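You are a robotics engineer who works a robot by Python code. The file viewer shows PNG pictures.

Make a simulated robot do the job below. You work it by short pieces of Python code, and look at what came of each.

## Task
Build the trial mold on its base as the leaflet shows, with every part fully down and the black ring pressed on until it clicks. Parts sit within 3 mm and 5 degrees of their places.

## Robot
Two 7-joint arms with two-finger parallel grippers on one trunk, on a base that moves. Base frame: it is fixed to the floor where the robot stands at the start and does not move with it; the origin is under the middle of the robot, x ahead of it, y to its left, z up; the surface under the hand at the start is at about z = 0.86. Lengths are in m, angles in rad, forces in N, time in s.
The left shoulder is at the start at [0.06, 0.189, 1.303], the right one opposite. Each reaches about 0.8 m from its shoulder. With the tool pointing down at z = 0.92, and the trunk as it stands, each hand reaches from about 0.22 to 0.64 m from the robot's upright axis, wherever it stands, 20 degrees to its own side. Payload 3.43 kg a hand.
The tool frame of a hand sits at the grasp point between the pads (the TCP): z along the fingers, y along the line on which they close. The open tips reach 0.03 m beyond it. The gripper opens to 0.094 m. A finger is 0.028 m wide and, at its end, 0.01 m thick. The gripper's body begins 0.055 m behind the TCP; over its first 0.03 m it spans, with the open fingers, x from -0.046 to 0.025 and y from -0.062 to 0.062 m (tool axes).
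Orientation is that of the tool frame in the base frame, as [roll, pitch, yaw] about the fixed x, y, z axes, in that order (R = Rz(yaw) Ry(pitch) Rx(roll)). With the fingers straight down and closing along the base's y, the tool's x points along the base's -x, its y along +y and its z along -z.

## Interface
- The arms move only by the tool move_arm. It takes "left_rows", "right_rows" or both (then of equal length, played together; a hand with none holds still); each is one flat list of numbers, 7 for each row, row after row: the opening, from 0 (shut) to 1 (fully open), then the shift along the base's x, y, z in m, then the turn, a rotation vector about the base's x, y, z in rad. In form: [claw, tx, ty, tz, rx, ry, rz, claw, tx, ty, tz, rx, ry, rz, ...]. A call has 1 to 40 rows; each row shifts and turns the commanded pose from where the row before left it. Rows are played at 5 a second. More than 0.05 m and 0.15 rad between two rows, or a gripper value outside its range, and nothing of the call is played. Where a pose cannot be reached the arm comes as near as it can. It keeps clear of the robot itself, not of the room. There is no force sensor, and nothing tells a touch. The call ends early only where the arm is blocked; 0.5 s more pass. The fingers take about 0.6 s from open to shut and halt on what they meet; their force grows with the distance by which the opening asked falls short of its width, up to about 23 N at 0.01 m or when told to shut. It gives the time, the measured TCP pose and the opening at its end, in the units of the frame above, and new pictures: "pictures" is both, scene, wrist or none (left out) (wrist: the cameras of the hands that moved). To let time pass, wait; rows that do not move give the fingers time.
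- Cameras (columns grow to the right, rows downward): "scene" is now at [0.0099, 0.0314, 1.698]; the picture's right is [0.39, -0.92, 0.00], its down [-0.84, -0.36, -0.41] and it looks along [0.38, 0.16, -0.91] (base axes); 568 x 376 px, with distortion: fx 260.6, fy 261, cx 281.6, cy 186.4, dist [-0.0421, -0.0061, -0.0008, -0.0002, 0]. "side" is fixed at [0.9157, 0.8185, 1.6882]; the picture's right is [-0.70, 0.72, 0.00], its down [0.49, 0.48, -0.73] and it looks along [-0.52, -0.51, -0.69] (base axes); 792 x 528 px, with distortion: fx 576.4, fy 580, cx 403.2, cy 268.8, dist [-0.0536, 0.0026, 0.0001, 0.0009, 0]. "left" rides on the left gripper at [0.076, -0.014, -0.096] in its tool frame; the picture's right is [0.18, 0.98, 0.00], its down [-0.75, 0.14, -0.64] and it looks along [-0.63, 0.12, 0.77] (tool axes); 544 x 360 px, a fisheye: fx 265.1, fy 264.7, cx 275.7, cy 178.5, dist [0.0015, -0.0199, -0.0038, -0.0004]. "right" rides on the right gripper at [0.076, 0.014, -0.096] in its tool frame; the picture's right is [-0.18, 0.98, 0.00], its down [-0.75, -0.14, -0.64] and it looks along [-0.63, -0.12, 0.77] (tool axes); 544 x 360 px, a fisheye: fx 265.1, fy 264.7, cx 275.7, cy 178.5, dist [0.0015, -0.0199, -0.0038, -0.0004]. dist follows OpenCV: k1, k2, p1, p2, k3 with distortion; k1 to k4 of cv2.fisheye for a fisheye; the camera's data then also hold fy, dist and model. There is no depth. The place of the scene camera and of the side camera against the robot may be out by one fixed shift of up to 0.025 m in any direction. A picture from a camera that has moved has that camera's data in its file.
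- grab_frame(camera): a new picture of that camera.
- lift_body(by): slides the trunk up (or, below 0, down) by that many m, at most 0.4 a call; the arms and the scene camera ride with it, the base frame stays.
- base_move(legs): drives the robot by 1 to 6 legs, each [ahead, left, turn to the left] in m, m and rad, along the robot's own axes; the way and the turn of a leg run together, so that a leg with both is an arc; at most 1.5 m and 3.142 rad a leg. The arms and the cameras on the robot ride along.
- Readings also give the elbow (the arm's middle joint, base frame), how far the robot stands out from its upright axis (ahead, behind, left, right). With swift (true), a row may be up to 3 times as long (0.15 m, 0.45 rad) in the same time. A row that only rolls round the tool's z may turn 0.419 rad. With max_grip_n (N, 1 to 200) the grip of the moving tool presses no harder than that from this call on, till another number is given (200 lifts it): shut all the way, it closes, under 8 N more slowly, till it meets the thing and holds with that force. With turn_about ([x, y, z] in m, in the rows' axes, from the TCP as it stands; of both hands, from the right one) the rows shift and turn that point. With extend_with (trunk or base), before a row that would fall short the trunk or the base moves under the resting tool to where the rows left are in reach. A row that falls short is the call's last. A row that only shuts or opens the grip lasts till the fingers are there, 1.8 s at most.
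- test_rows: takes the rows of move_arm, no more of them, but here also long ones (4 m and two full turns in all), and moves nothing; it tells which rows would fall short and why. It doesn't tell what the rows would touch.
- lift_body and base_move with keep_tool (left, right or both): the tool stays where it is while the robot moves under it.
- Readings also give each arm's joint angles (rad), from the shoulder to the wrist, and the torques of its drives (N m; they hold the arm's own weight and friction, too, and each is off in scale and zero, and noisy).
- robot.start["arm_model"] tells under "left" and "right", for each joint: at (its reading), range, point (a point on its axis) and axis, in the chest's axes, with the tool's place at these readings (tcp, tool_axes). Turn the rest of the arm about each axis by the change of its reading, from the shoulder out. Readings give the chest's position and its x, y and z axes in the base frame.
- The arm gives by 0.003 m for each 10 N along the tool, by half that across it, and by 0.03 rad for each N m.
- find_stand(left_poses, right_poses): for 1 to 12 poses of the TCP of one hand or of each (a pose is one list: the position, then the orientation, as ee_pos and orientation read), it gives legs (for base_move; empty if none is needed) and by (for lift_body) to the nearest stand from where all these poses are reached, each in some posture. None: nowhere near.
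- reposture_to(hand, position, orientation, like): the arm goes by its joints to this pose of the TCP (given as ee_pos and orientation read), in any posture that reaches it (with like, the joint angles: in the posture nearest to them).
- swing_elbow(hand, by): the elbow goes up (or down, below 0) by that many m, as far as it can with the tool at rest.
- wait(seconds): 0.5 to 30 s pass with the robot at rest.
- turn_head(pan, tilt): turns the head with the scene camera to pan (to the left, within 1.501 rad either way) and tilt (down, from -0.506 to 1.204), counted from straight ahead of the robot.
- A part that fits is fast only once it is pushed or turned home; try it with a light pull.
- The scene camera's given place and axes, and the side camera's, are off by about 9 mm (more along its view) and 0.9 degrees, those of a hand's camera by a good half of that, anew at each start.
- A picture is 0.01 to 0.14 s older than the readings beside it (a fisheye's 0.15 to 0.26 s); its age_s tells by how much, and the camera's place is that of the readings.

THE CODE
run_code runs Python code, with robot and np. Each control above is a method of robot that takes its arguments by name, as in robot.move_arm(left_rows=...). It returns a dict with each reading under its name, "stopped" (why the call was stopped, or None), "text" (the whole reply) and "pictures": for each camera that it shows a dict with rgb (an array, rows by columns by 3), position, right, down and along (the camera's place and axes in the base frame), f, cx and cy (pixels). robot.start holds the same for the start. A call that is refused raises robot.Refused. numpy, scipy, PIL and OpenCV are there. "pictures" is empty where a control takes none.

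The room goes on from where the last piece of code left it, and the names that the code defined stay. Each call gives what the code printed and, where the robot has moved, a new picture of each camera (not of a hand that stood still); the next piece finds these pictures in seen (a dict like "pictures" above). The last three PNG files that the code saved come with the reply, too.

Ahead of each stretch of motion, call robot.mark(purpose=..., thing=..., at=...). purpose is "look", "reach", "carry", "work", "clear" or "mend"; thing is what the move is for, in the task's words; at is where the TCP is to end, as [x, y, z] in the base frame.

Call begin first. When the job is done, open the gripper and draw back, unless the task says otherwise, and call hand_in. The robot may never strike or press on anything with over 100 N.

Request:
begin()

```text
The code runs in /workdir/runs/start0.
time: 0.0
left_ee_pos: [0.2414, 0.498, 1.1823]
left_orientation: [-3.14, 0.001, 3.141]
left_finger_gap: 0.0941
left_joint angles: [1.037, 0.29, 0.246, 1.906, 0.0, 0.698, -1.037]
left_joint torques: [-1.19, -10.8, -8.19, -3.65, 0.13, 0.02, -0.03]
left_elbow: [0.1405, 0.3213, 1.5731]
right_ee_pos: [0.2853, -0.0259, 1.2281]
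right_orientation: [-3.14, -0.001, 3.141]
right_finger_gap: 0.0941
right_joint angles: [-0.62, 0.03, 0.157, 2.22, 0.0, 0.735, 0.62]
right_joint torques: [-0.28, -7.1, -9.18, -5.36, -0.01, -0.04, 0.0]
right_elbow: [0.1117, -0.1496, 1.6078]
trunk travel left (down, up): [-0.875, 0.115]
robot x, y, heading: [0.0047, 0.0028, -0.003]
stands out: [0.339, 0.23, 0.56, 0.279]
chest position: [0.0013, 0.0021, 1.3032]
chest axes: [[1.0, 0.0, -0.0005], [0.0, 1.0, -0.0012], [0.0005, 0.0012, 1.0]]
head pan, tilt: [0.401, 1.15]
at 0 s; pictures: scene, right, left, side
```

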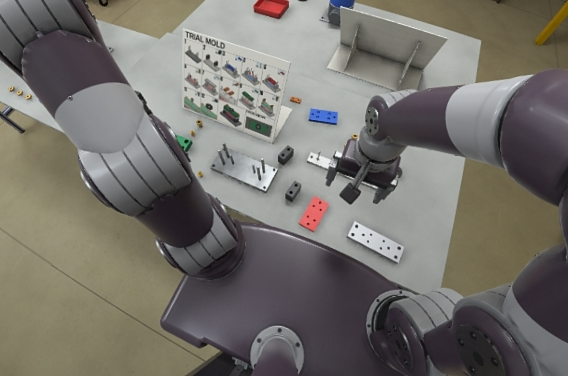

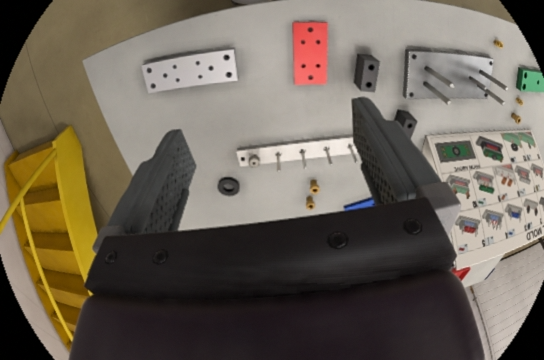

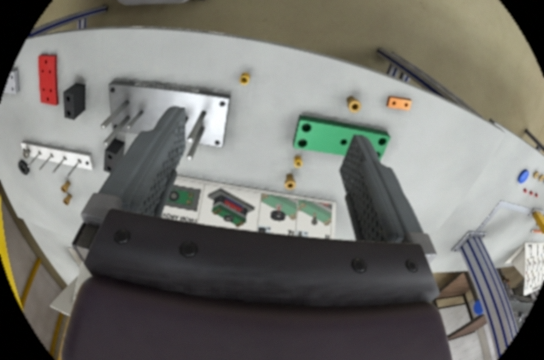

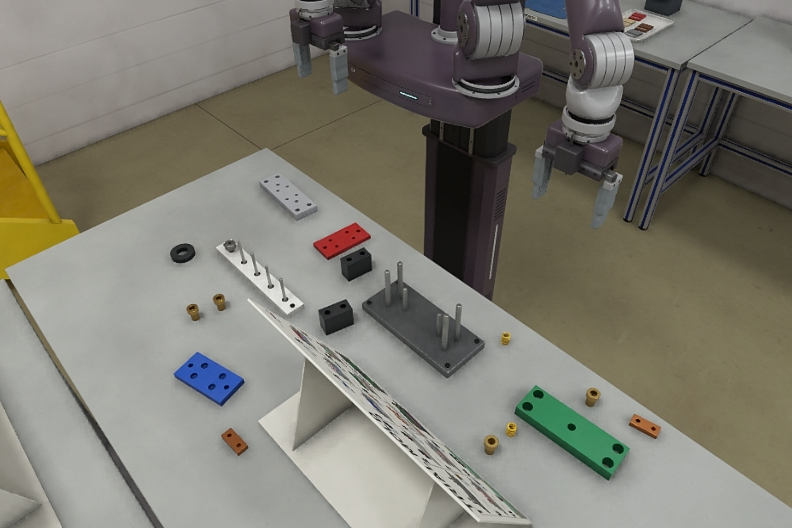

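```python
import cv2, os, json
from PIL import Image
print(os.getcwd())
print(robot.start.keys())
P=robot.start['pictures']
for k,v in P.items():
    print(k,{a:(b if a!='rgb' else b.shape) for a,b in v.items()})
def save(img,name,s=1,crop=None,interp=cv2.INTER_CUBIC):
    if crop is not None:
        x0,y0,x1,y1=crop; img=img[y0:y1,x0:x1]
    if s!=1: img=cv2.resize(img,None,fx=s,fy=s,interpolation=interp)
    Image.fromarray(img).save(name)
save(P['scene']['rgb'],'a.png',8,(170,20,300,150))
save(P['scene']['rgb'],'b.png',5,(150,80,420,280))
print(robot.start['arm_model'])
print([m for m in dir(robot) if not m.startswith('_')])
```

```text
/workdir/runs/start0
dict_keys(['stopped', 'text', 'time', 'left_ee_pos', 'left_orientation', 'left_finger_gap', 'left_joint angles', 'left_joint torques', 'left_elbow', 'right_ee_pos', 'right_orientation', 'right_finger_gap', 'right_joint angles', 'right_joint torques', 'right_elbow', 'trunk travel left (down, up)', 'robot x, y, heading', 'stands out', 'chest position', 'chest axes', 'head pan, tilt', 'pictures', 'arm_model'])
scene {'position': array([0.0099, 0.0314, 1.698 ]), 'right': array([ 3.907e-01, -9.205e-01,  9.000e-04]), 'down': array([-0.8404, -0.3571, -0.4076]), 'along': array([ 0.3755,  0.1585, -0.9132]), 'f': 260.6, 'cx': 281.6, 'cy': 186.4, 'fy': 261.0, 'dist': array([-0.0421, -0.0061, -0.0008, -0.0002,  0.    ]), 'model': 'radial', 'age_s': 0.021, 'rgb': (376, 568, 3)}
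right {'position': array([ 0.208 , -0.0134,  1.325 ]), 'right': array([ 0.1845,  0.9829, -0.0013]), 'down': array([ 0.7547, -0.1408,  0.6407]), 'along': array([ 0.6295, -0.1192, -0.7678]), 'f': 265.1, 'cx': 275.7, 'cy': 178.5, 'fy': 264.7, 'dist': array([ 0.0015, -0.0199, -0.0038, -0.0004]), 'model': 'fisheye', 'age_s': 0.193, 'rgb': (360, 544, 3)}
left {'position': array([0.1657, 0.4839, 1.2792]), 'right': array([-1.831e-01,  9.831e-01, -2.000e-04]), 'down': array([0.7545, 0.1407, 0.6411]), 'along': array([ 0.6303,  0.1173, -0.7675]), 'f': 265.1, 'cx': 275.7, 'cy': 178.5, 'fy': 264.7, 'dist': array([ 0.0015, -0.0199, -0.0038, -0.0004]), 'model': 'fisheye', 'age_s': 0.214, 'rgb': (360, 544, 3)}
side {'position': array([0.9157, 0.8185, 1.6882]), 'right': array([-0.6982,  0.7159,  0.    ]), 'down': array([ 0.4926,  0.4804, -0.7256]), 'along': array([-0.5195, -0.5066, -0.6881]), 'f': 576.4, 'cx': 403.2, 'cy': 268.8, 'fy': 580.0, 'dist': array([-0.0536,  0.0026,  0.0001,  0.0009,  0.    ]), 'model': 'radial', 'age_s': 0.081, 'rgb': (528, 792, 3)}
{'left': {'at': [1.03673, 0.29042, 0.24627, 1.9059, -0.00017, 0.699, -1.03673], 'range': [[-2.25147, 2.25147], [-0.31416, 2.70526], [-0.45379, 1.65806], [0.03491, 2.56563], [-2.86234, 2.86234], [-2.00713, 0.95993], [-3.00197, 3.00197]], 'point': [[0.0594, 0.1874, -0.0993], [0.0593, 0.1872, 0.0007], [0.0824, 0.2262, 0.1528], [0.1388, 0.3216, 0.2717], [0.1807, 0.3924, 0.2279], [0.241, 0.4945, 0.0872], [0.241, 0.4945, 0.0172]], 'axis': [[-0.0005, -0.0012, 1.0], [-0.8608, 0.509, 0.0002], [-0.8608, 0.509, 0.0002], [-0.8608, 0.509, 0.0002], [-0.3279, -0.5548, 0.7646], [-0.8607, 0.5091, 0.0003], [-0.0005, -0.0014, 1.0]], 'slides': [False, False, False, False, False, False, False], 'tcp': [0.2411, 0.4947, -0.1178], 'tool_axes': [[-1.0, 0.0001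, -0.0005], [0.0001, 1.0, 0.0014], [0.0005, 0.0014, -1.0]]}, 'right': {'at': [-0.61977, 0.02985, 0.15673, 2.22023, -0.00035, 0.73496, 0.62029], 'range': [[-2.25147, 2.25147], [-0.31416, 2.70526], [-0.45379, 1.65806], [0.03491, 2.56563], [-2.86234, 2.86234], [-2.00713, 0.95993], [-3.00197, 3.00197]], 'point': [[0.0594, -0.1903, -0.0998], [0.0593, -0.1904, 0.0002], [0.0631, -0.1879, 0.1589], [0.1147, -0.1512, 0.3085], [0.1829, -0.1025, 0.2677], [0.2834, -0.0307, 0.1314], [0.2834, -0.0306, 0.0614]], 'axis': [[0.0005, 0.0012, -1.0], [-0.5809, 0.814, 0.0007], [-0.5809, 0.814, 0.0007], [-0.5809, 0.814, 0.0007], [0.5462, 0.3904, -0.7411], [-0.5811, 0.8138, 0.0005], [0.0007, 0.001, -1.0]], 'slides': [False, False, False, False, False, False, False], 'tcp': [0.2835, -0.0304, -0.0736], 'tool_axes': [[-1.0, 0.0002, -0.0007], [0.0002, 1.0, 0.001], [0.0007, 0.001, -1.0]]}}
['Refused', 'start']
at 0 s; pictures: a.png, b.png
```

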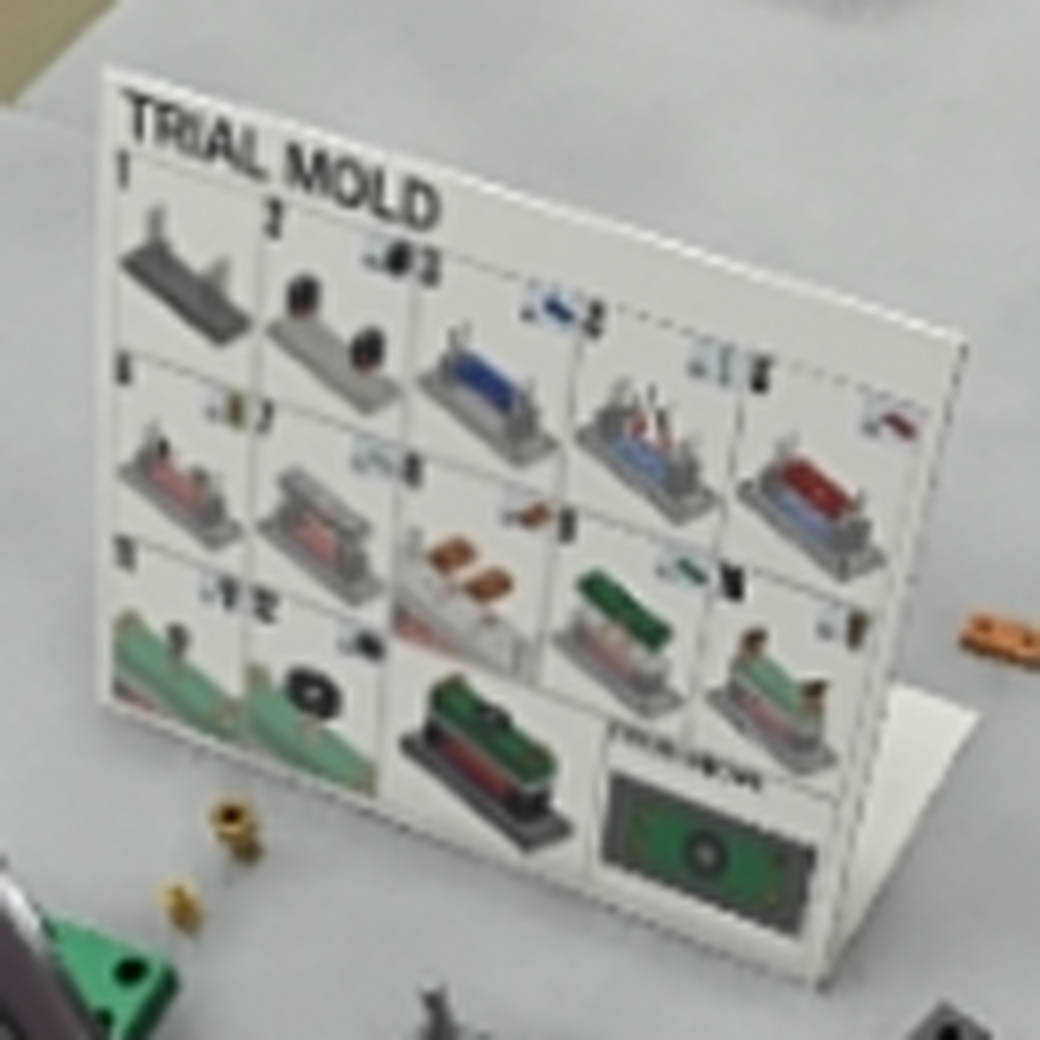

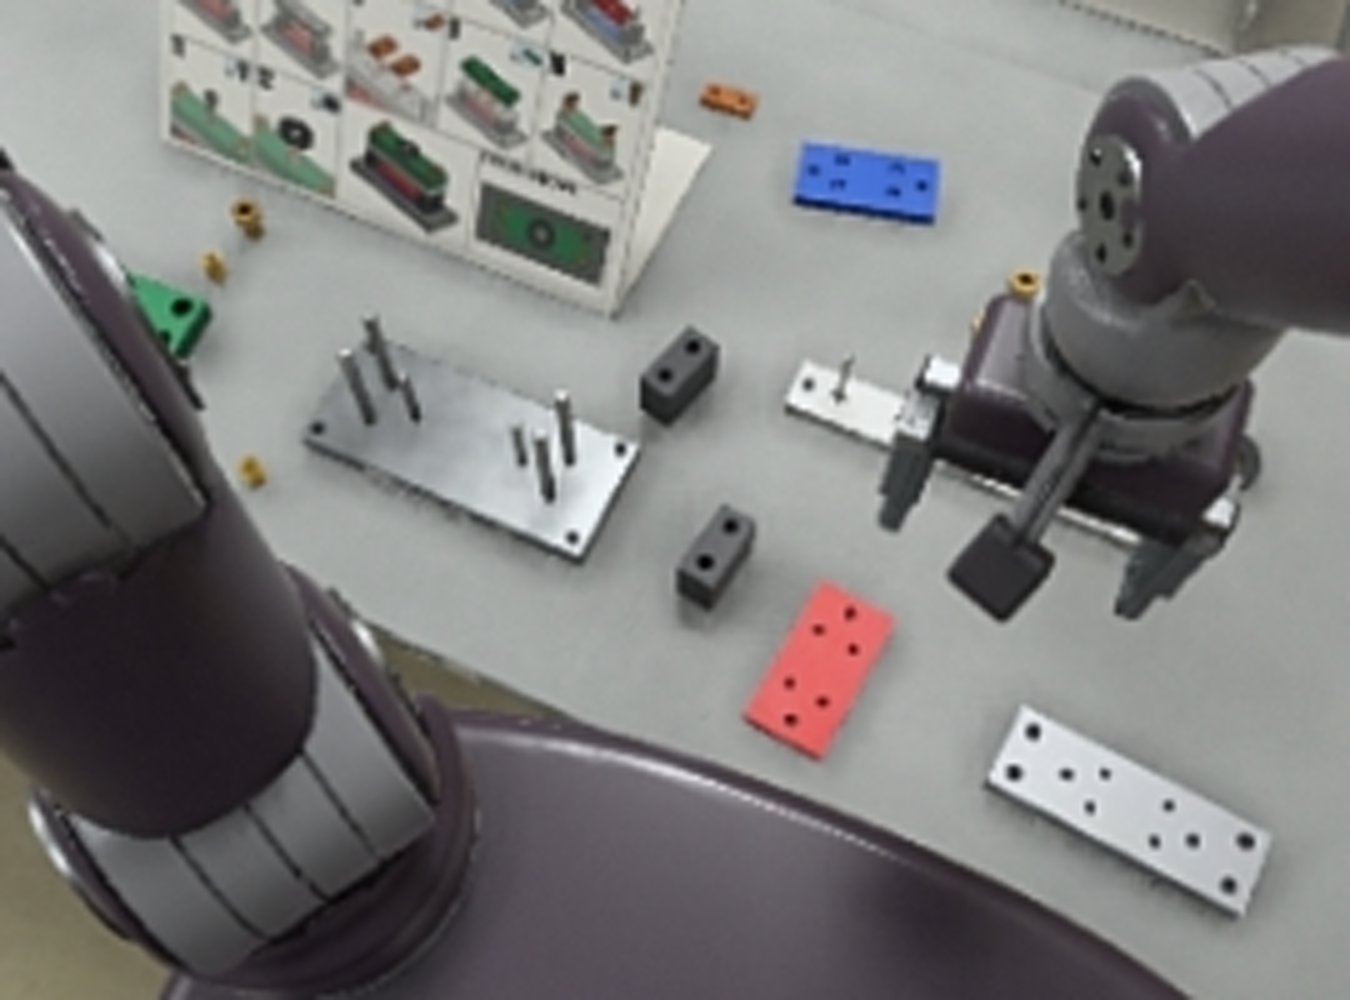

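```python
save(P['side']['rgb'],'a.png',4,(150,160,420,410))
save(P['side']['rgb'],'b.png',4,(350,240,680,490))
save(P['right']['rgb'],'c.png',3,(100,0,544,300))
```

```text
at 0 s; pictures: a.png, b.png, c.png
```

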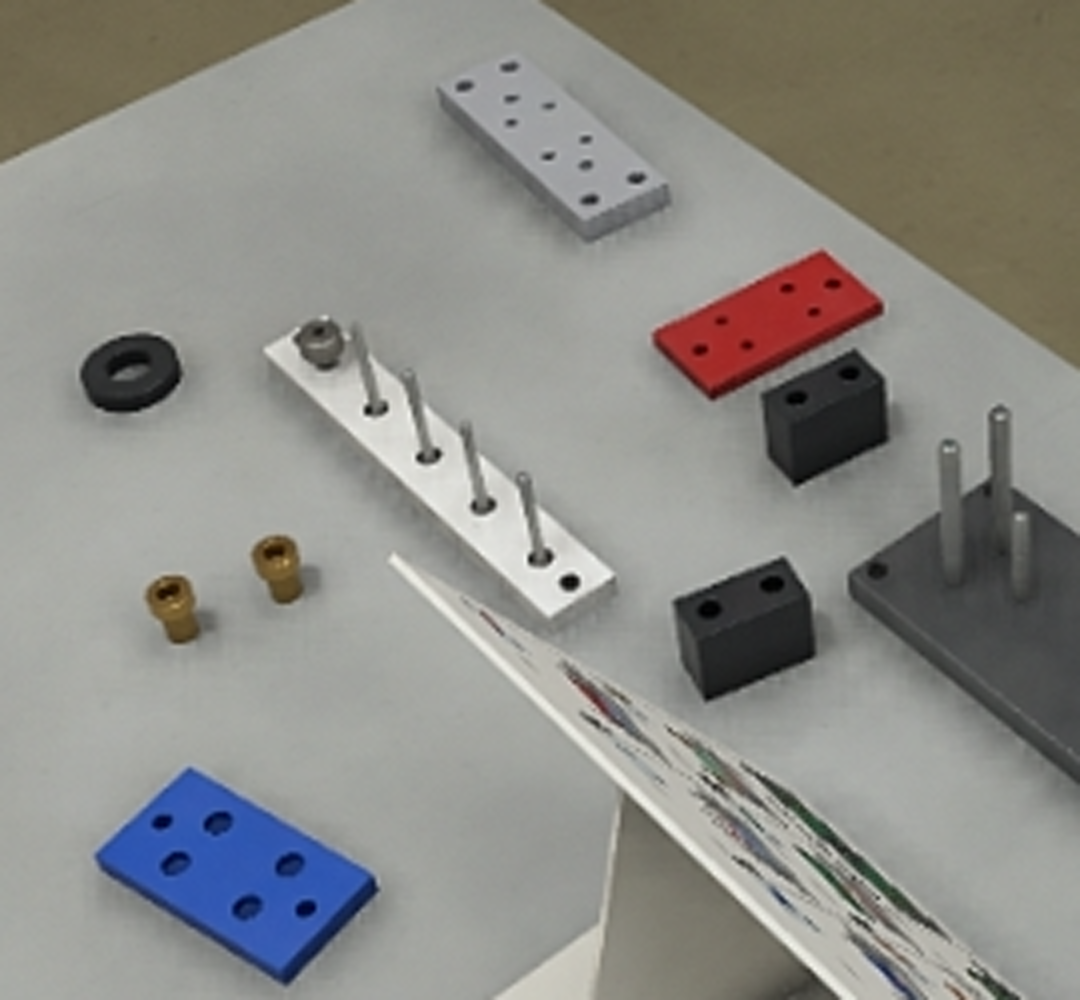

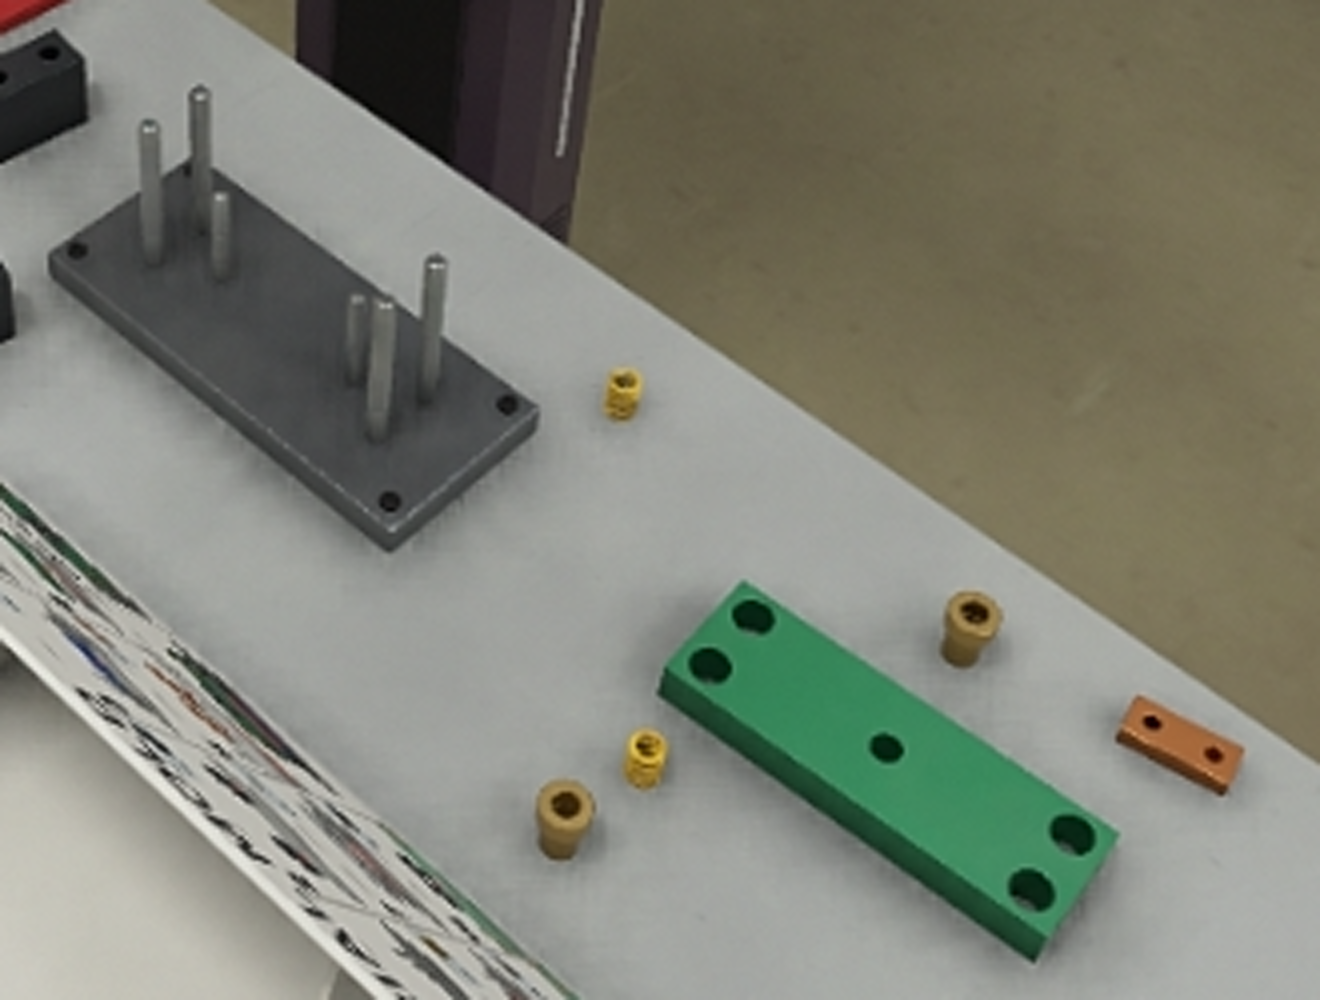

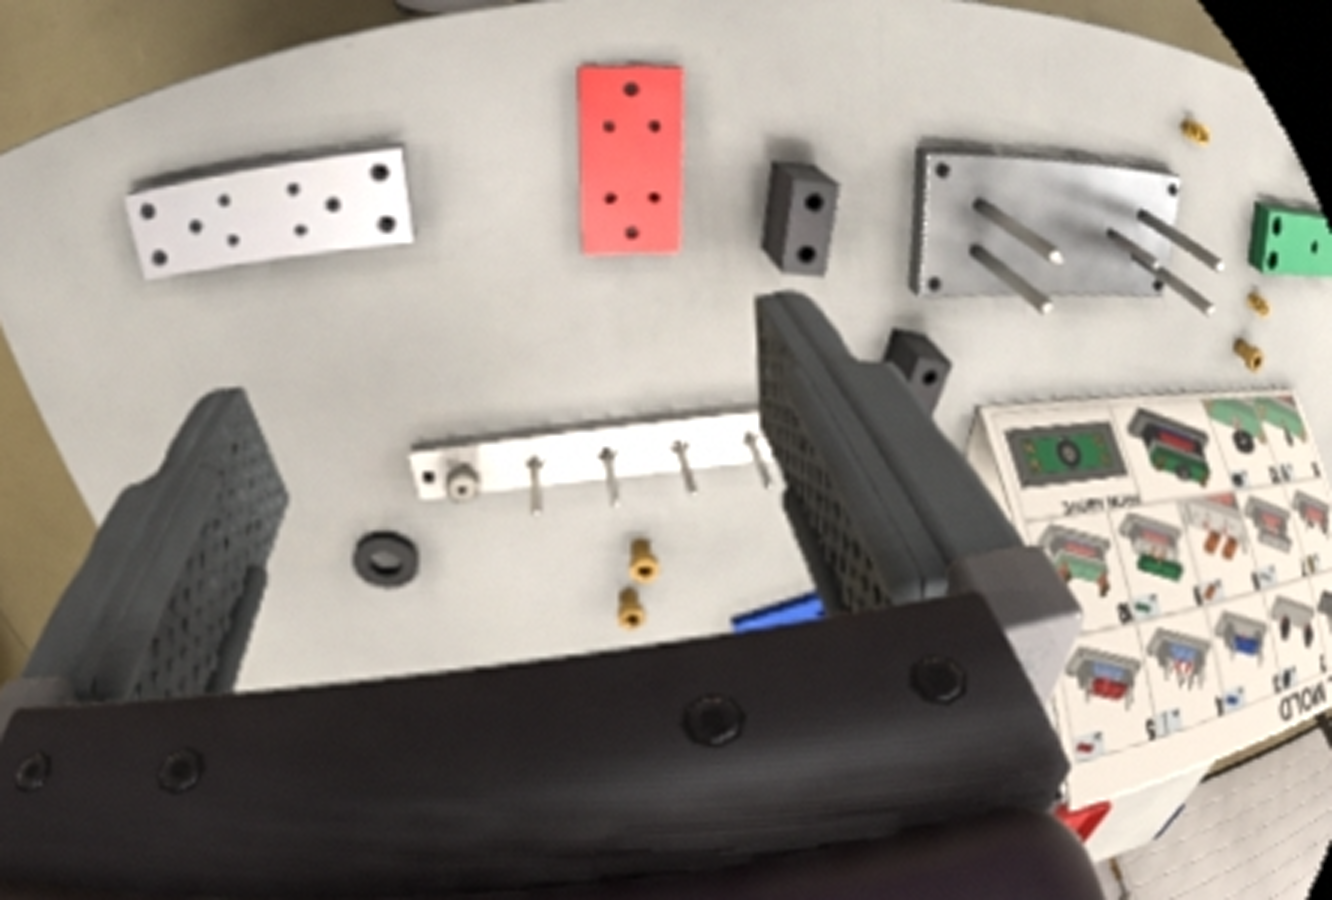

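```python
import time
from scipy.spatial.transform import Rotation as Rot
from scipy.optimize import least_squares
np.set_printoptions(precision=4,suppress=True,linewidth=160)
def camR(c):
    R=np.stack([c['right'],c['down'],c['along']],1)
    u,s,vt=np.linalg.svd(R); return u@vt
def proj_c(c,Xc):
    Xc=np.atleast_2d(Xc); d=c['dist']
    if c['model']=='fisheye':
        r=np.hypot(Xc[:,0],Xc[:,1]); th=np.arctan2(r,Xc[:,2])
        td=th*(1+d[0]*th**2+d[1]*th**4+d[2]*th**6+d[3]*th**8)
        s=td/np.maximum(r,1e-12); x=Xc[:,0]*s;y=Xc[:,1]*s
    else:
        a=Xc[:,0]/Xc[:,2];b=Xc[:,1]/Xc[:,2];r2=a*a+b*b
        k=1+d[0]*r2+d[1]*r2**2+d[4]*r2**3
        x=a*k+2*d[2]*a*b+d[3]*(r2+2*a*a); y=b*k+d[2]*(r2+2*b*b)+2*d[3]*a*b
    return np.stack([c['f']*x+c['cx'],c['fy']*y+c['cy']],1)
def proj(c,X):
    X=np.atleast_2d(np.asarray(X,float)); return proj_c(c,(X-c['position'])@camR(c))
def ray_c(c,uv):
    uv=np.atleast_2d(np.asarray(uv,float)); d=c['dist']
    x=(uv[:,0]-c['cx'])/c['f']; y=(uv[:,1]-c['cy'])/c['fy']
    if c['model']=='fisheye':
        td=np.hypot(x,y); th=td.copy()
        for i in range(20):
            th=td/(1+d[0]*th**2+d[1]*th**4+d[2]*th**6+d[3]*th**8)
        s=np.sin(th)/np.maximum(td,1e-12); return np.stack([x*s,y*s,np.cos(th)],1)
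    a=x.copy();b=y.copy()
    for i in range(20):
        r2=a*a+b*b;k=1+d[0]*r2+d[1]*r2**2+d[4]*r2**3
        a,b=(x-2*d[2]*a*b-d[3]*(r2+2*a*a))/k,(y-d[2]*(r2+2*b*b)-2*d[3]*a*b)/k
    v=np.stack([a,b,np.ones_like(a)],1); return v/np.linalg.norm(v,axis=1)[:,None]
def ray(c,uv): return ray_c(c,uv)@camR(c).T
def onz(c,uv,z):
    r=ray(c,uv); t=(z-c['position'][2])/r[:,2]; return c['position']+r*t[:,None]
def tri(obs):
    A=np.zeros((3,3));b=np.zeros(3)
    for c,uv in obs:
        r=ray(c,uv)[0];M=np.eye(3)-np.outer(r,r);A+=M;b+=M@c['position']
    X=np.linalg.solve(A,b)
    return X,[ (proj(c,X)[0]-np.array(uv)).round(1) for c,uv in obs]
def ortho(c,x0,x1,y0,y1,z,res=0.0005):
    # picture: up = +x, left = +y
    xs=np.arange(x1,x0,-res); ys=np.arange(y1,y0,-res)
    Y,X=np.meshgrid(ys,xs); pts=np.stack([X.ravel(),Y.ravel(),np.full(X.size,z)],1)
    uv=proj(c,pts).astype(np.float32).reshape(X.shape+(2,))
    return cv2.remap(c['rgb'],uv[...,0],uv[...,1],cv2.INTER_CUBIC)
S0=robot.start
for k in P:
    save(ortho(P[k],0.15,0.8,-0.35,0.75,0.87,0.0008),f'o_{k}.png') if k!='left' else None
```

```text
at 0 s; pictures: o_scene.png, o_right.png, o_side.png
```

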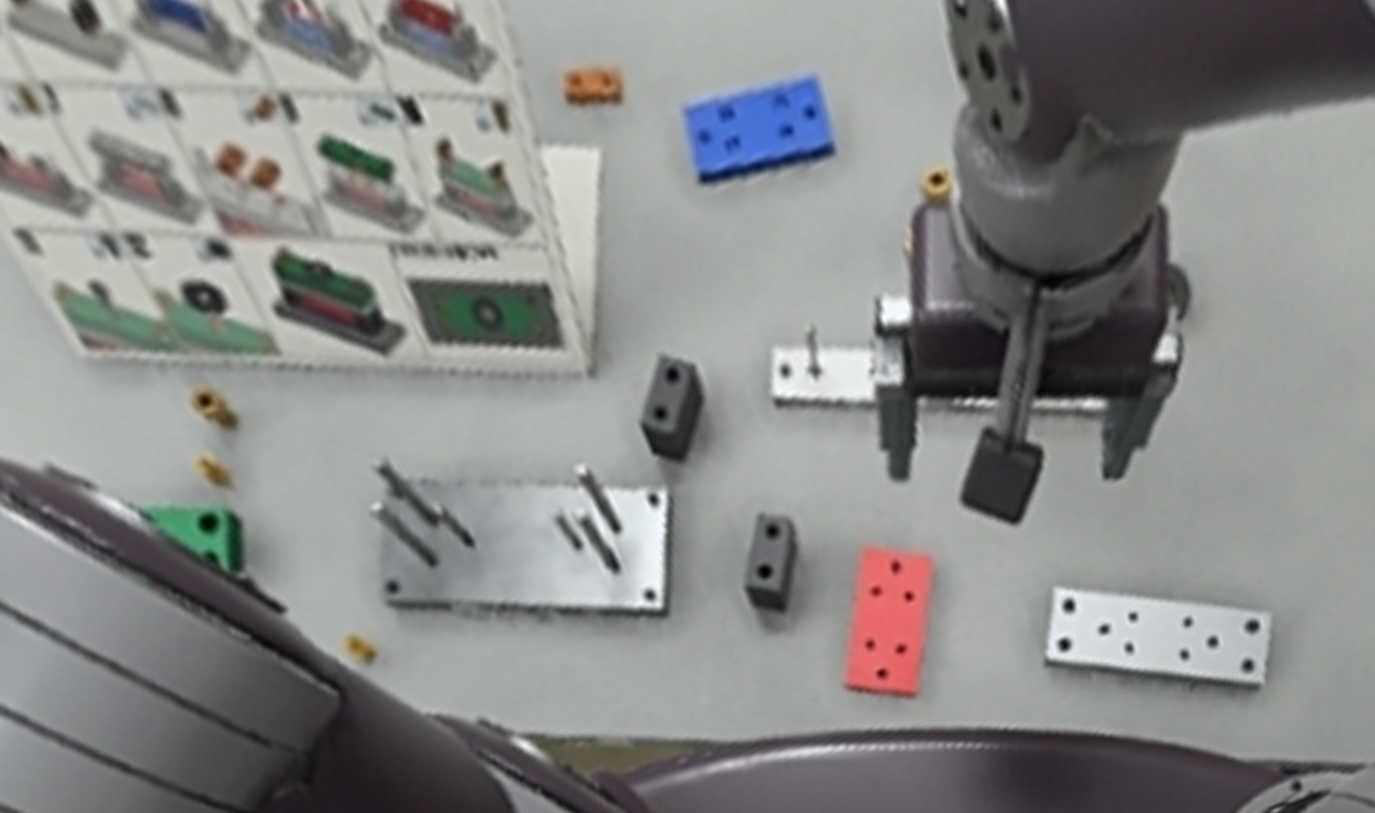

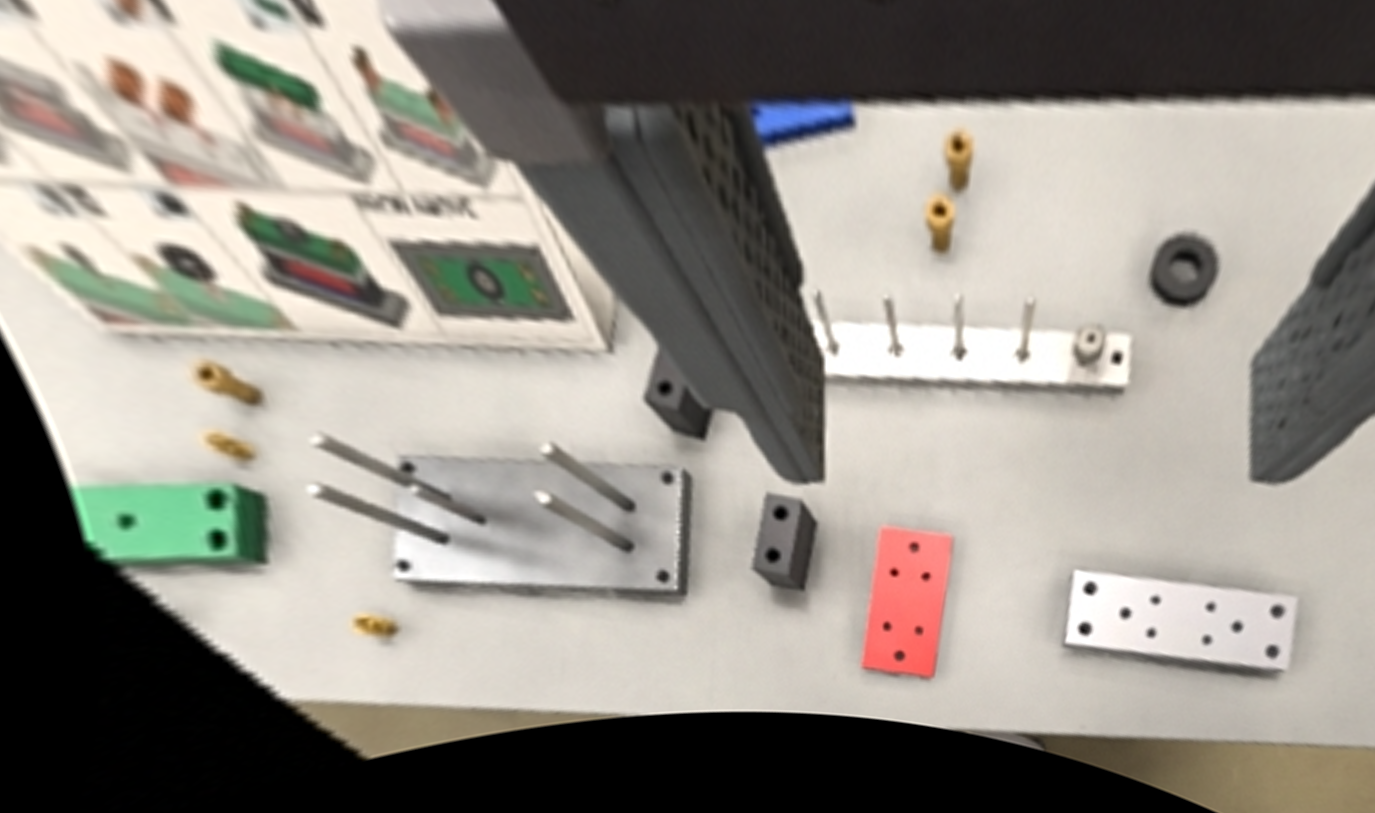

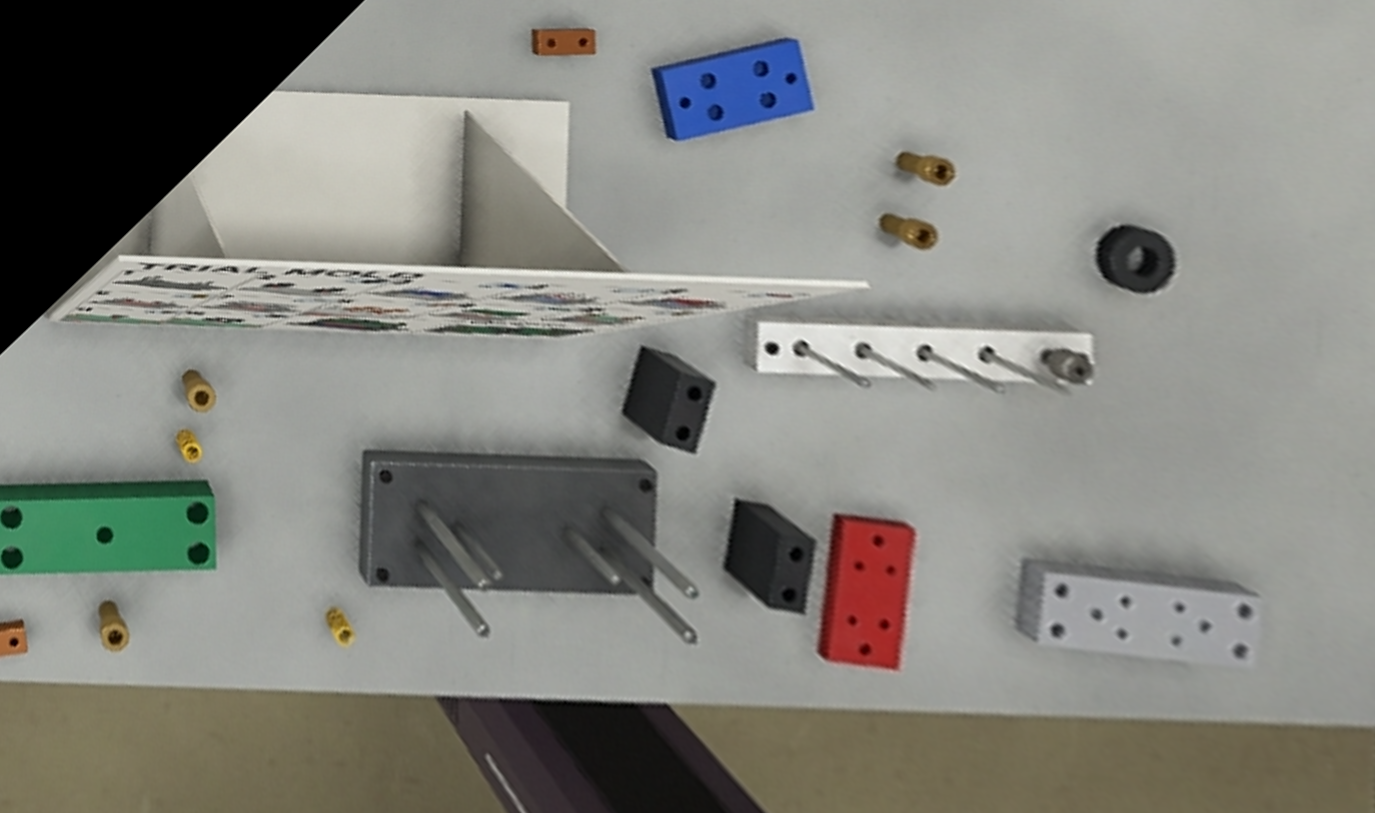

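```python
save(P['left']['rgb'],'a.png',3,(0,20,440,260))
save(P['right']['rgb'][::-1,::-1].copy(),'b.png',7,(0,90,140,245))
save(P['side']['rgb'],'c.png',3,(270,0,680,240))
```

```text
at 0 s; pictures: a.png, b.png, c.png
```

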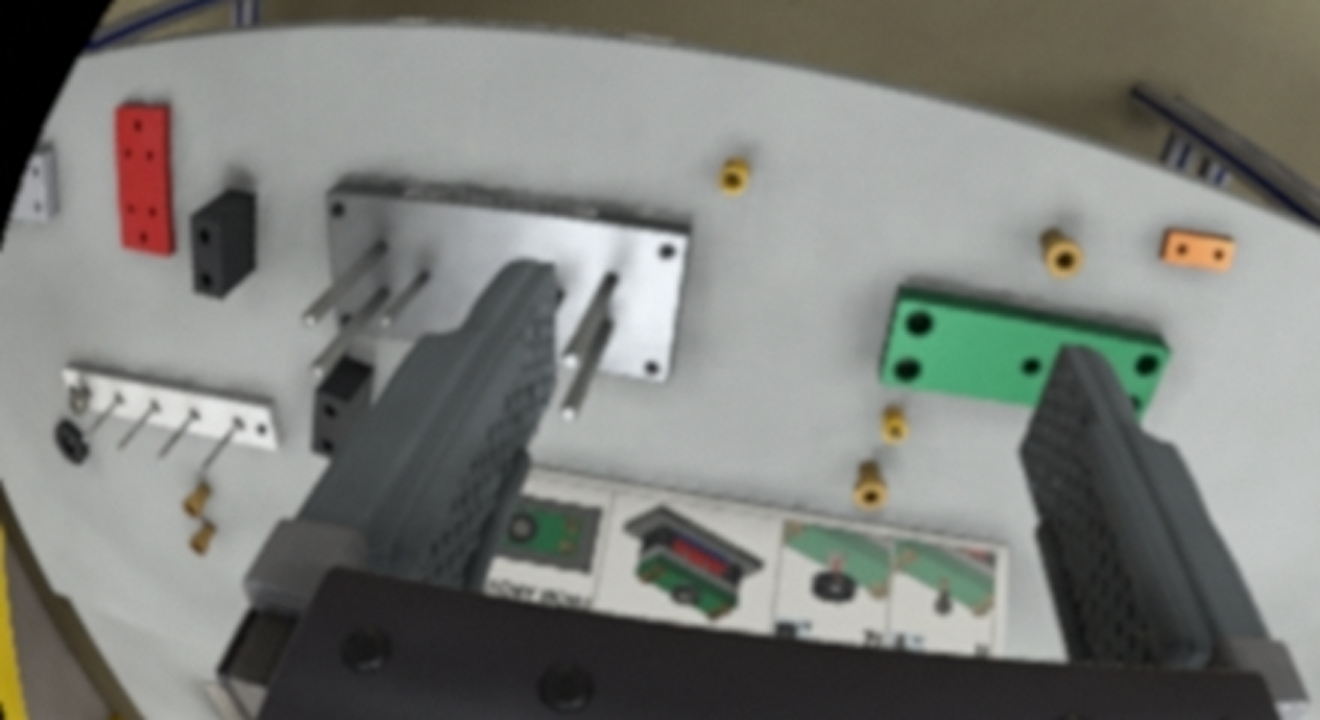

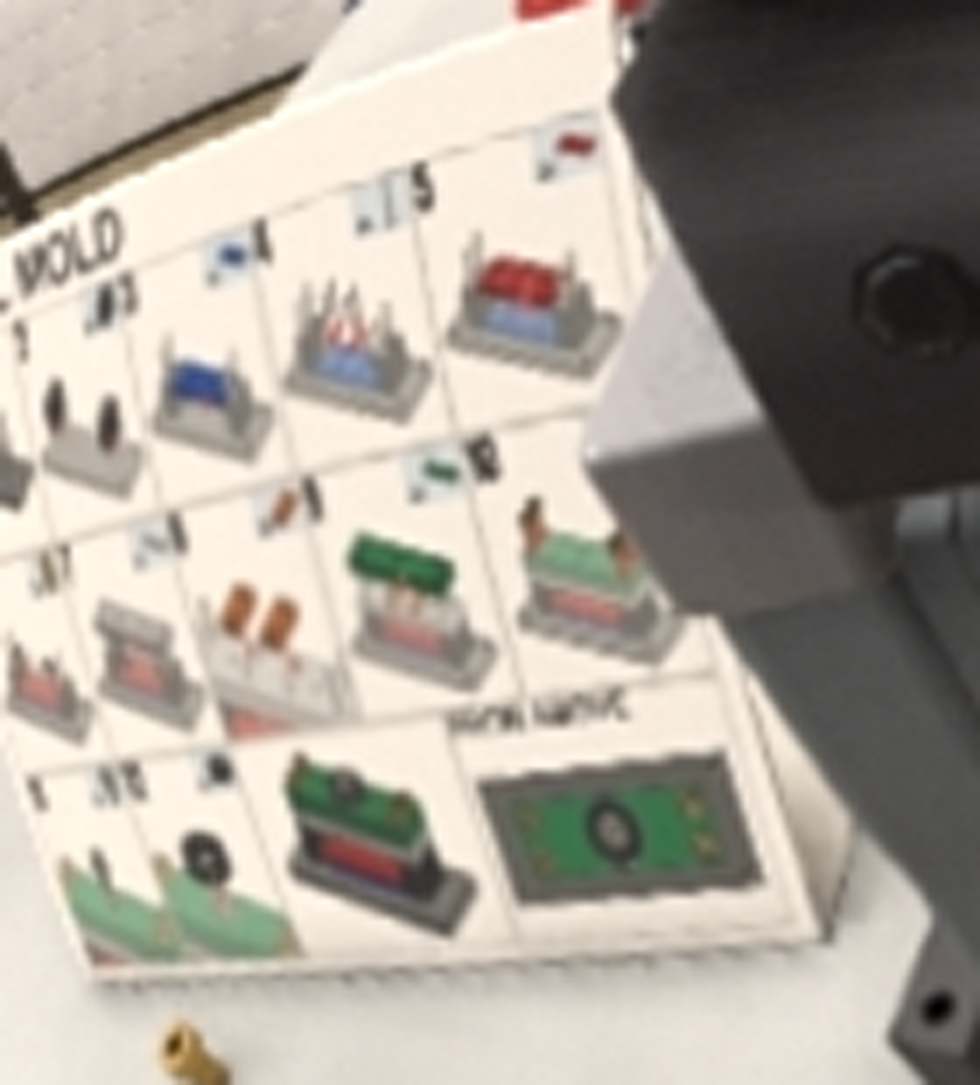

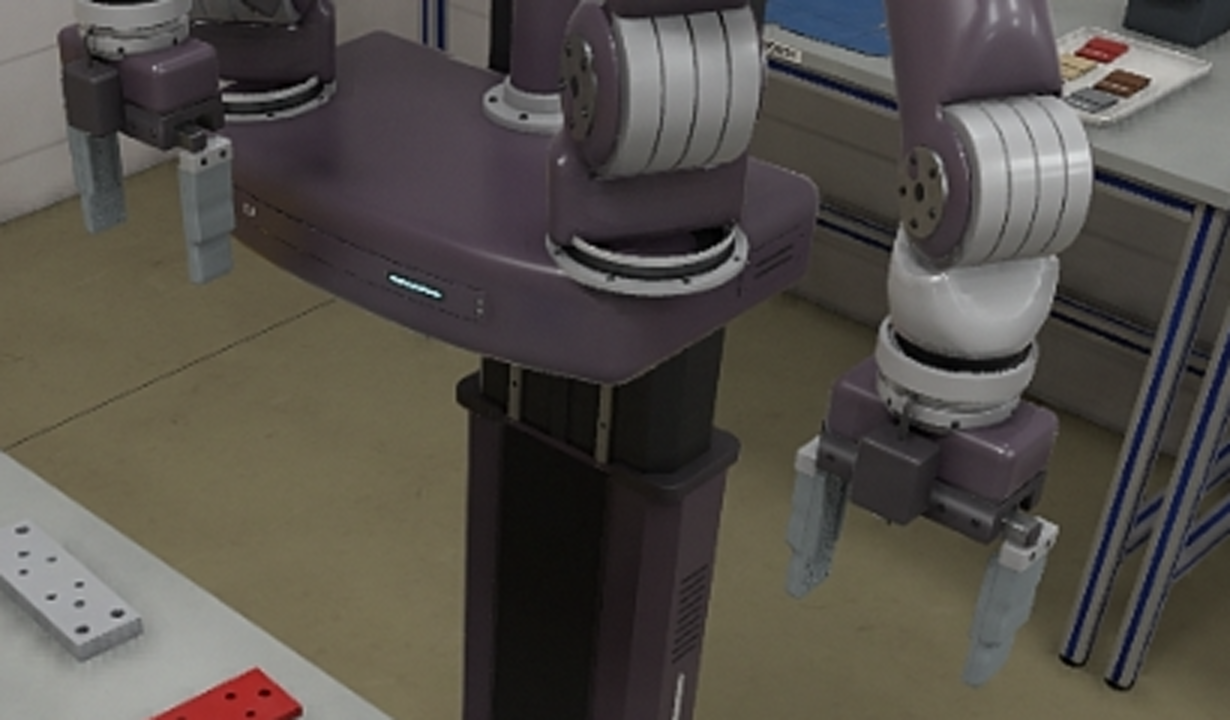

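```python
from scipy import ndimage as ndi
def gray(img): return img.astype(np.float32).mean(2)
def blob(img,uv,r=4,sign=-1,it=3,ch=None):
    g=gray(img) if ch is None else img[...,ch].astype(np.float32)
    u,v=uv
    for i in range(it):
        x0=int(round(u))-int(r)-2;y0=int(round(v))-int(r)-2;n=2*int(r)+5
        if x0<0 or y0<0 or x0+n>g.shape[1] or y0+n>g.shape[0]: return np.array(uv,float)
        p=g[y0:y0+n,x0:x0+n]*sign;Y,X=np.mgrid[y0:y0+n,x0:x0+n];d=np.hypot(X-u,Y-v)
        bg=np.median(p[(d>r-0.5)&(d<r+1.5)]);pk=p[d<r].max()
        w=np.clip((p-bg)/(pk-bg+1e-6)-0.25,0,0.5)*(d<=r)
        if w.sum()<=0: break
        u=(w*X).sum()/w.sum();v=(w*Y).sum()/w.sum()
    return np.array([u,v])
def un(pt,s,o): return ((pt[0]+.5)/s-.5+o[0],(pt[1]+.5)/s-.5+o[1])
O={k:{} for k in P}
def add(cam,s,o,d,r=None):
    for n,p in d.items():
        q=un(p,s,o)
        O[cam][n]=blob(P[cam]['rgb'],q,r) if r else np.array(q)
# naming: N near (small x) F far, L left(+y) R right
add('right',3,(100,0),dict(gNR=(148,211),gFR=(160,258),gNL=(380,172),gFL=(387,224),ggR=(196,226),ggL=(333,204),geNR=(224,201),geFR=(233,240),geNL=(293,189),geFL=(300,230),
  rgN=(631,89),reNR=(609,126),reNL=(654,126),reFR=(610,198),reFL=(654,197),rgF=(632,233),k1N=(814,201),k1F=(807,254),bNR=(942,170),bFR=(934,284),bNL=(1173,189),rackR=(428,477),k2N=(930,377),GNR=(1275,227),GFR=(1272,261),Gc=(1315,246)),3.5)
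add('right',3,(100,0),dict(tNR=(1056,257),tFR=(1047,306),tNL=(1219,265),tFL=(1210,308),tgL=(1156,264),e1=(536,512),e2=(615,503),e3=(692,491),e4=(769,486),spr=(461,486),u1=(645,569),u2=(631,617),ring=(386,560),u3=(1255,360),s1=(1263,307),s2=(1203,133)))
add('left',3,(0,20),dict(bNR=(338,209),bNL=(667,251),bFL=(652,368),GNR=(918,323),GFR=(907,370),Gc=(1031,366),GNL=(1147,364),o2R=(1182,249),o2L=(1218,255),rgN=(138,125),rgF=(143,237),k1N=(205,236),k1F=(206,279),k2N=(330,411),rackL=(262,429),u4=(1065,260),u3=(871,495),s1=(894,429),s2=(733,179)),4)
add('left',3,(0,20),dict(tNR=(309,320),tFR=(318,370),tNL=(571,359),tFL=(569,411),tgR=(387,320)))
add('side',4,(150,160),dict(gNR=(510,67),gFR=(464,86),gNL=(637,178),gFL=(590,199),ggR=(512,99),ggL=(586,165),geNR=(548,106),geFR=(511,122),geNL=(586,139),geFL=(548,156),
  rgN=(833,284),reNR=(787,288),reNL=(815,312),reFR=(721,321),reFL=(747,345),rgF=(700,349),k1N=(849,373),k1F=(796,398),k2N=(771,583),k2F=(708,609),rackL=(569,582),bFR=(877,570),
  BgR=(162,821),BgL=(305,908),BeNR=(218,822),BeFR=(176,863),BeNL=(290,864),BeFL=(247,907)),4)
add('side',4,(150,160),dict(e1=(356,324),e2=(408,372),e3=(466,425),e4=(524,476),spr=(320,331),u1=(276,551),u2=(170,591),ring=(131,366)))
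add('side',4,(350,240),dict(bNL=(507,404),bFL=(389,501),o2R=(1152,722),o2L=(1213,754)),4)
add('side',4,(350,240),dict(GNR=(753,616),GFR=(710,665),Gc=(886,748),GNL=(1072,834),GFL=(1031,889)),7)
add('side',4,(350,240),dict(tNR=(200,92),tFR=(149,126),tNL=(435,261),tFL=(384,303),tgR=(220,196),tgL=(357,299),u4=(974,610),u3=(566,802),s1=(648,745),s2=(624,380)))
add('scene',5,(150,80),dict(gNR=(1229,885),gFR=(1246,841),gNL=(1014,772),gFL=(1033,732),ggR=(1193,840),ggL=(1067,774),geNR=(1154,842),geFR=(1169,805),geNL=(1090,807),geFL=(1105,774),
  rgN=(790,720),reNR=(822,701),reNL=(789,683),reFR=(853,649),reFL=(818,629),rgF=(850,612),k1N=(705,562),k1F=(731,526),k2N=(665,374),k2F=(693,346),rackL=(808,384),bNR=(572,538),bFR=(620,449),bNL=(318,428),GFR=(182,306),
  BgR=(922,185),BgL=(813,171),u2=(1024,279),u3=(244,211)),2.5)
add('scene',5,(150,80),dict(tNR=(541,438),tFR=(562,396),tNL=(346,354),tFL=(372,319),e4=(848,356),o1L=(717,94),o1R=(741,100)))
for n,q in dict(o1R=(230.5,435.5),o1L=(238.5,445)).items(): O['side'][n]=blob(P['side']['rgb'],q,3)
names=sorted({n for k in O for n in O[k] if sum(n in O[j] for j in O)>=2})
cams=list(P)
def adj(c,p):
    c=dict(c);R=Rot.from_rotvec(p[3:6]).as_matrix()@camR(c)
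    c['position']=c['position']+p[:3];c['right'],c['down'],c['along']=R.T;return c
X0=np.array([tri([(P[k],O[k][n]) for k in O if n in O[k]])[0] for n in names])
def res(x):
    X=x[24:].reshape(-1,3);r=[]
    for i,k in enumerate(cams):
        c=adj(P[k],x[6*i:6*i+6]);idx=[j for j,n in enumerate(names) if n in O[k]]
        r.append((proj(c,X[idx])-np.array([O[k][names[j]] for j in idx])).ravel()/0.3)
        sp,sr=(0.003,0.005) if k in('left','right') else (0.015,0.01)
        r.append(x[6*i:6*i+3]/sp);r.append(x[6*i+3:6*i+6]/sr)
    return np.concatenate(r)
sol=least_squares(res,np.r_[np.zeros(24),X0.ravel()],loss='soft_l1',x_scale='jac')
print(np.sqrt(np.mean(sol.fun**2)))
for i,k in enumerate(cams): print(k,sol.x[6*i:6*i+6])
W0={n:sol.x[24+3*j:27+3*j] for j,n in enumerate(names)}
C0={k:adj(P[k],sol.x[6*i:6*i+6]) for i,k in enumerate(cams)}
for n in names: print(n,W0[n],[round(float(np.linalg.norm(proj(C0[k],W0[n])[0]-O[k][n])),1) for k in cams if n in O[k]])
```

```text
0.5219995069211796
scene [ 0.0026 -0.0066  0.0102 -0.0033 -0.0119 -0.0056]
right [ 0.0022  0.0008  0.0004  0.0032 -0.0011  0.002 ]
left [-0.0029 -0.0001 -0.0008  0.0003  0.0047 -0.0014]
side [ 0.0048 -0.0114  0.0005 -0.0108 -0.0047 -0.0052]
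BgL [0.7214 0.1767 0.8679] [0.1, 0.0]
BgR [0.7407 0.0907 0.8685] [0.0, 0.0]
GFR [0.4006 0.5762 0.8757] [0.1, 0.2, 0.1, 0.1]
GNL [0.3659 0.7241 0.8745] [0.1, 0.0]
GNR [0.3686 0.5753 0.8755] [0.6, 0.0, 0.2]
Gc [0.3835 0.6501 0.8746] [0.3, 0.0, 0.1]
bFL [0.427  0.4246 0.8742] [0.2, 0.2]
bFR [0.4183 0.2172 0.8758] [0.3, 0.2, 0.0]
bNL [0.3487 0.428  0.8742] [0.3, 0.1, 0.1, 0.1]
bNR [0.3399 0.2199 0.8763] [0.2, 0.1, 0.1]
e1 [ 0.5165 -0.0635  0.9294] [0.1, 0.1]
e2 [ 0.5192 -0.0134  0.9287] [0.0, 0.0]
e3 [0.5207 0.0364 0.9257] [0.0, 0.0]
e4 [0.5239 0.0871 0.9272] [0.1, 0.3, 0.3]
gFL [ 0.3306 -0.1177  0.8763] [0.1, 0.1, 0.0]
gFR [ 0.3129 -0.2653  0.8768] [0.1, 0.1, 0.1]
gNL [ 0.299  -0.1137  0.8763] [0.1, 0.0, 0.0]
gNR [ 0.2811 -0.2613  0.8768] [0.1, 0.1, 0.1]
geFL [ 0.3213 -0.1693  0.8766] [0.2, 0.1, 0.1]
geFR [ 0.3163 -0.2128  0.8768] [0.3, 0.1, 0.1]
geNL [ 0.2957 -0.166   0.8766] [0.1, 0.0, 0.0]
geNR [ 0.2901 -0.2097  0.8771] [0.2, 0.1, 0.2]
ggL [ 0.3112 -0.1458  0.8766] [0.1, 0.1, 0.1]
ggR [ 0.3007 -0.2337  0.8763] [0.1, 0.0, 0.0]
k1F [0.3799 0.1189 0.9019] [0.1, 0.1, 0.1, 0.1]
k1N [0.3484 0.1247 0.9017] [0.1, 0.1, 0.1, 0.1]
k2F [0.5045 0.1968 0.9011] [0.0, 0.0]
k2N [0.4737 0.2059 0.9012] [0.1, 0.1, 0.1, 0.1]
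o1L [0.7694 0.2814 0.8625] [0.2, 0.1]
o1R [0.7705 0.2578 0.8653] [0.4, 0.1]
o2L [0.2866 0.7474 0.8622] [0.1, 0.0]
o2R [0.2902 0.7216 0.8625] [0.1, 0.1]
rackL [0.5248 0.1113 0.872 ] [0.1, 0.1, 0.1]
reFL [0.3461 0.0377 0.8675] [0.2, 0.1, 0.1]
reFR [0.3426 0.0121 0.8679] [0.3, 0.1, 0.1]
reNL [0.3025 0.0435 0.8675] [0.1, 0.0, 0.0]
reNR [0.2991 0.0179 0.8678] [0.2, 0.1, 0.0]
rgF [0.3664 0.0219 0.8674] [0.2, 0.1, 0.0, 0.0]
rgN [0.279  0.0334 0.8677] [0.1, 0.1, 0.1, 0.1]
ring [ 0.5893 -0.1945  0.8682] [0.1, 0.1]
s1 [0.4452 0.5785 0.8706] [1.1, 0.5, 0.0]
s2 [0.3013 0.4584 0.8752] [0.2, 0.1, 0.1]
spr [ 0.5137 -0.1143  0.8929] [0.1, 0.1]
tFL [0.4023 0.396  0.9612] [0.6, 0.7, 0.1, 0.1]
tFR [0.3959 0.249  0.9635] [0.3, 0.3, 0.2, 0.4]
tNL [0.3702 0.3974 0.9628] [0.4, 0.3, 0.2, 0.2]
tNR [0.3644 0.2502 0.9644] [0.8, 0.5, 0.2, 0.1]
tgL [0.3856 0.3673 0.9284] [0.1, 0.1]
tgR [0.3816 0.279  0.9288] [0.1, 0.1]
u1 [0.6183 0.0019 0.8863] [0.1, 0.1]
u2 [ 0.6687 -0.0132  0.8859] [0.3, 0.2, 0.1]
u3 [0.4948 0.5737 0.8829] [0.2, 0.6, 0.7, 0.1]
u4 [0.3082 0.6434 0.8837] [0.0, 0.0]
at 0 s; pictures: none, as the robot has not moved
```

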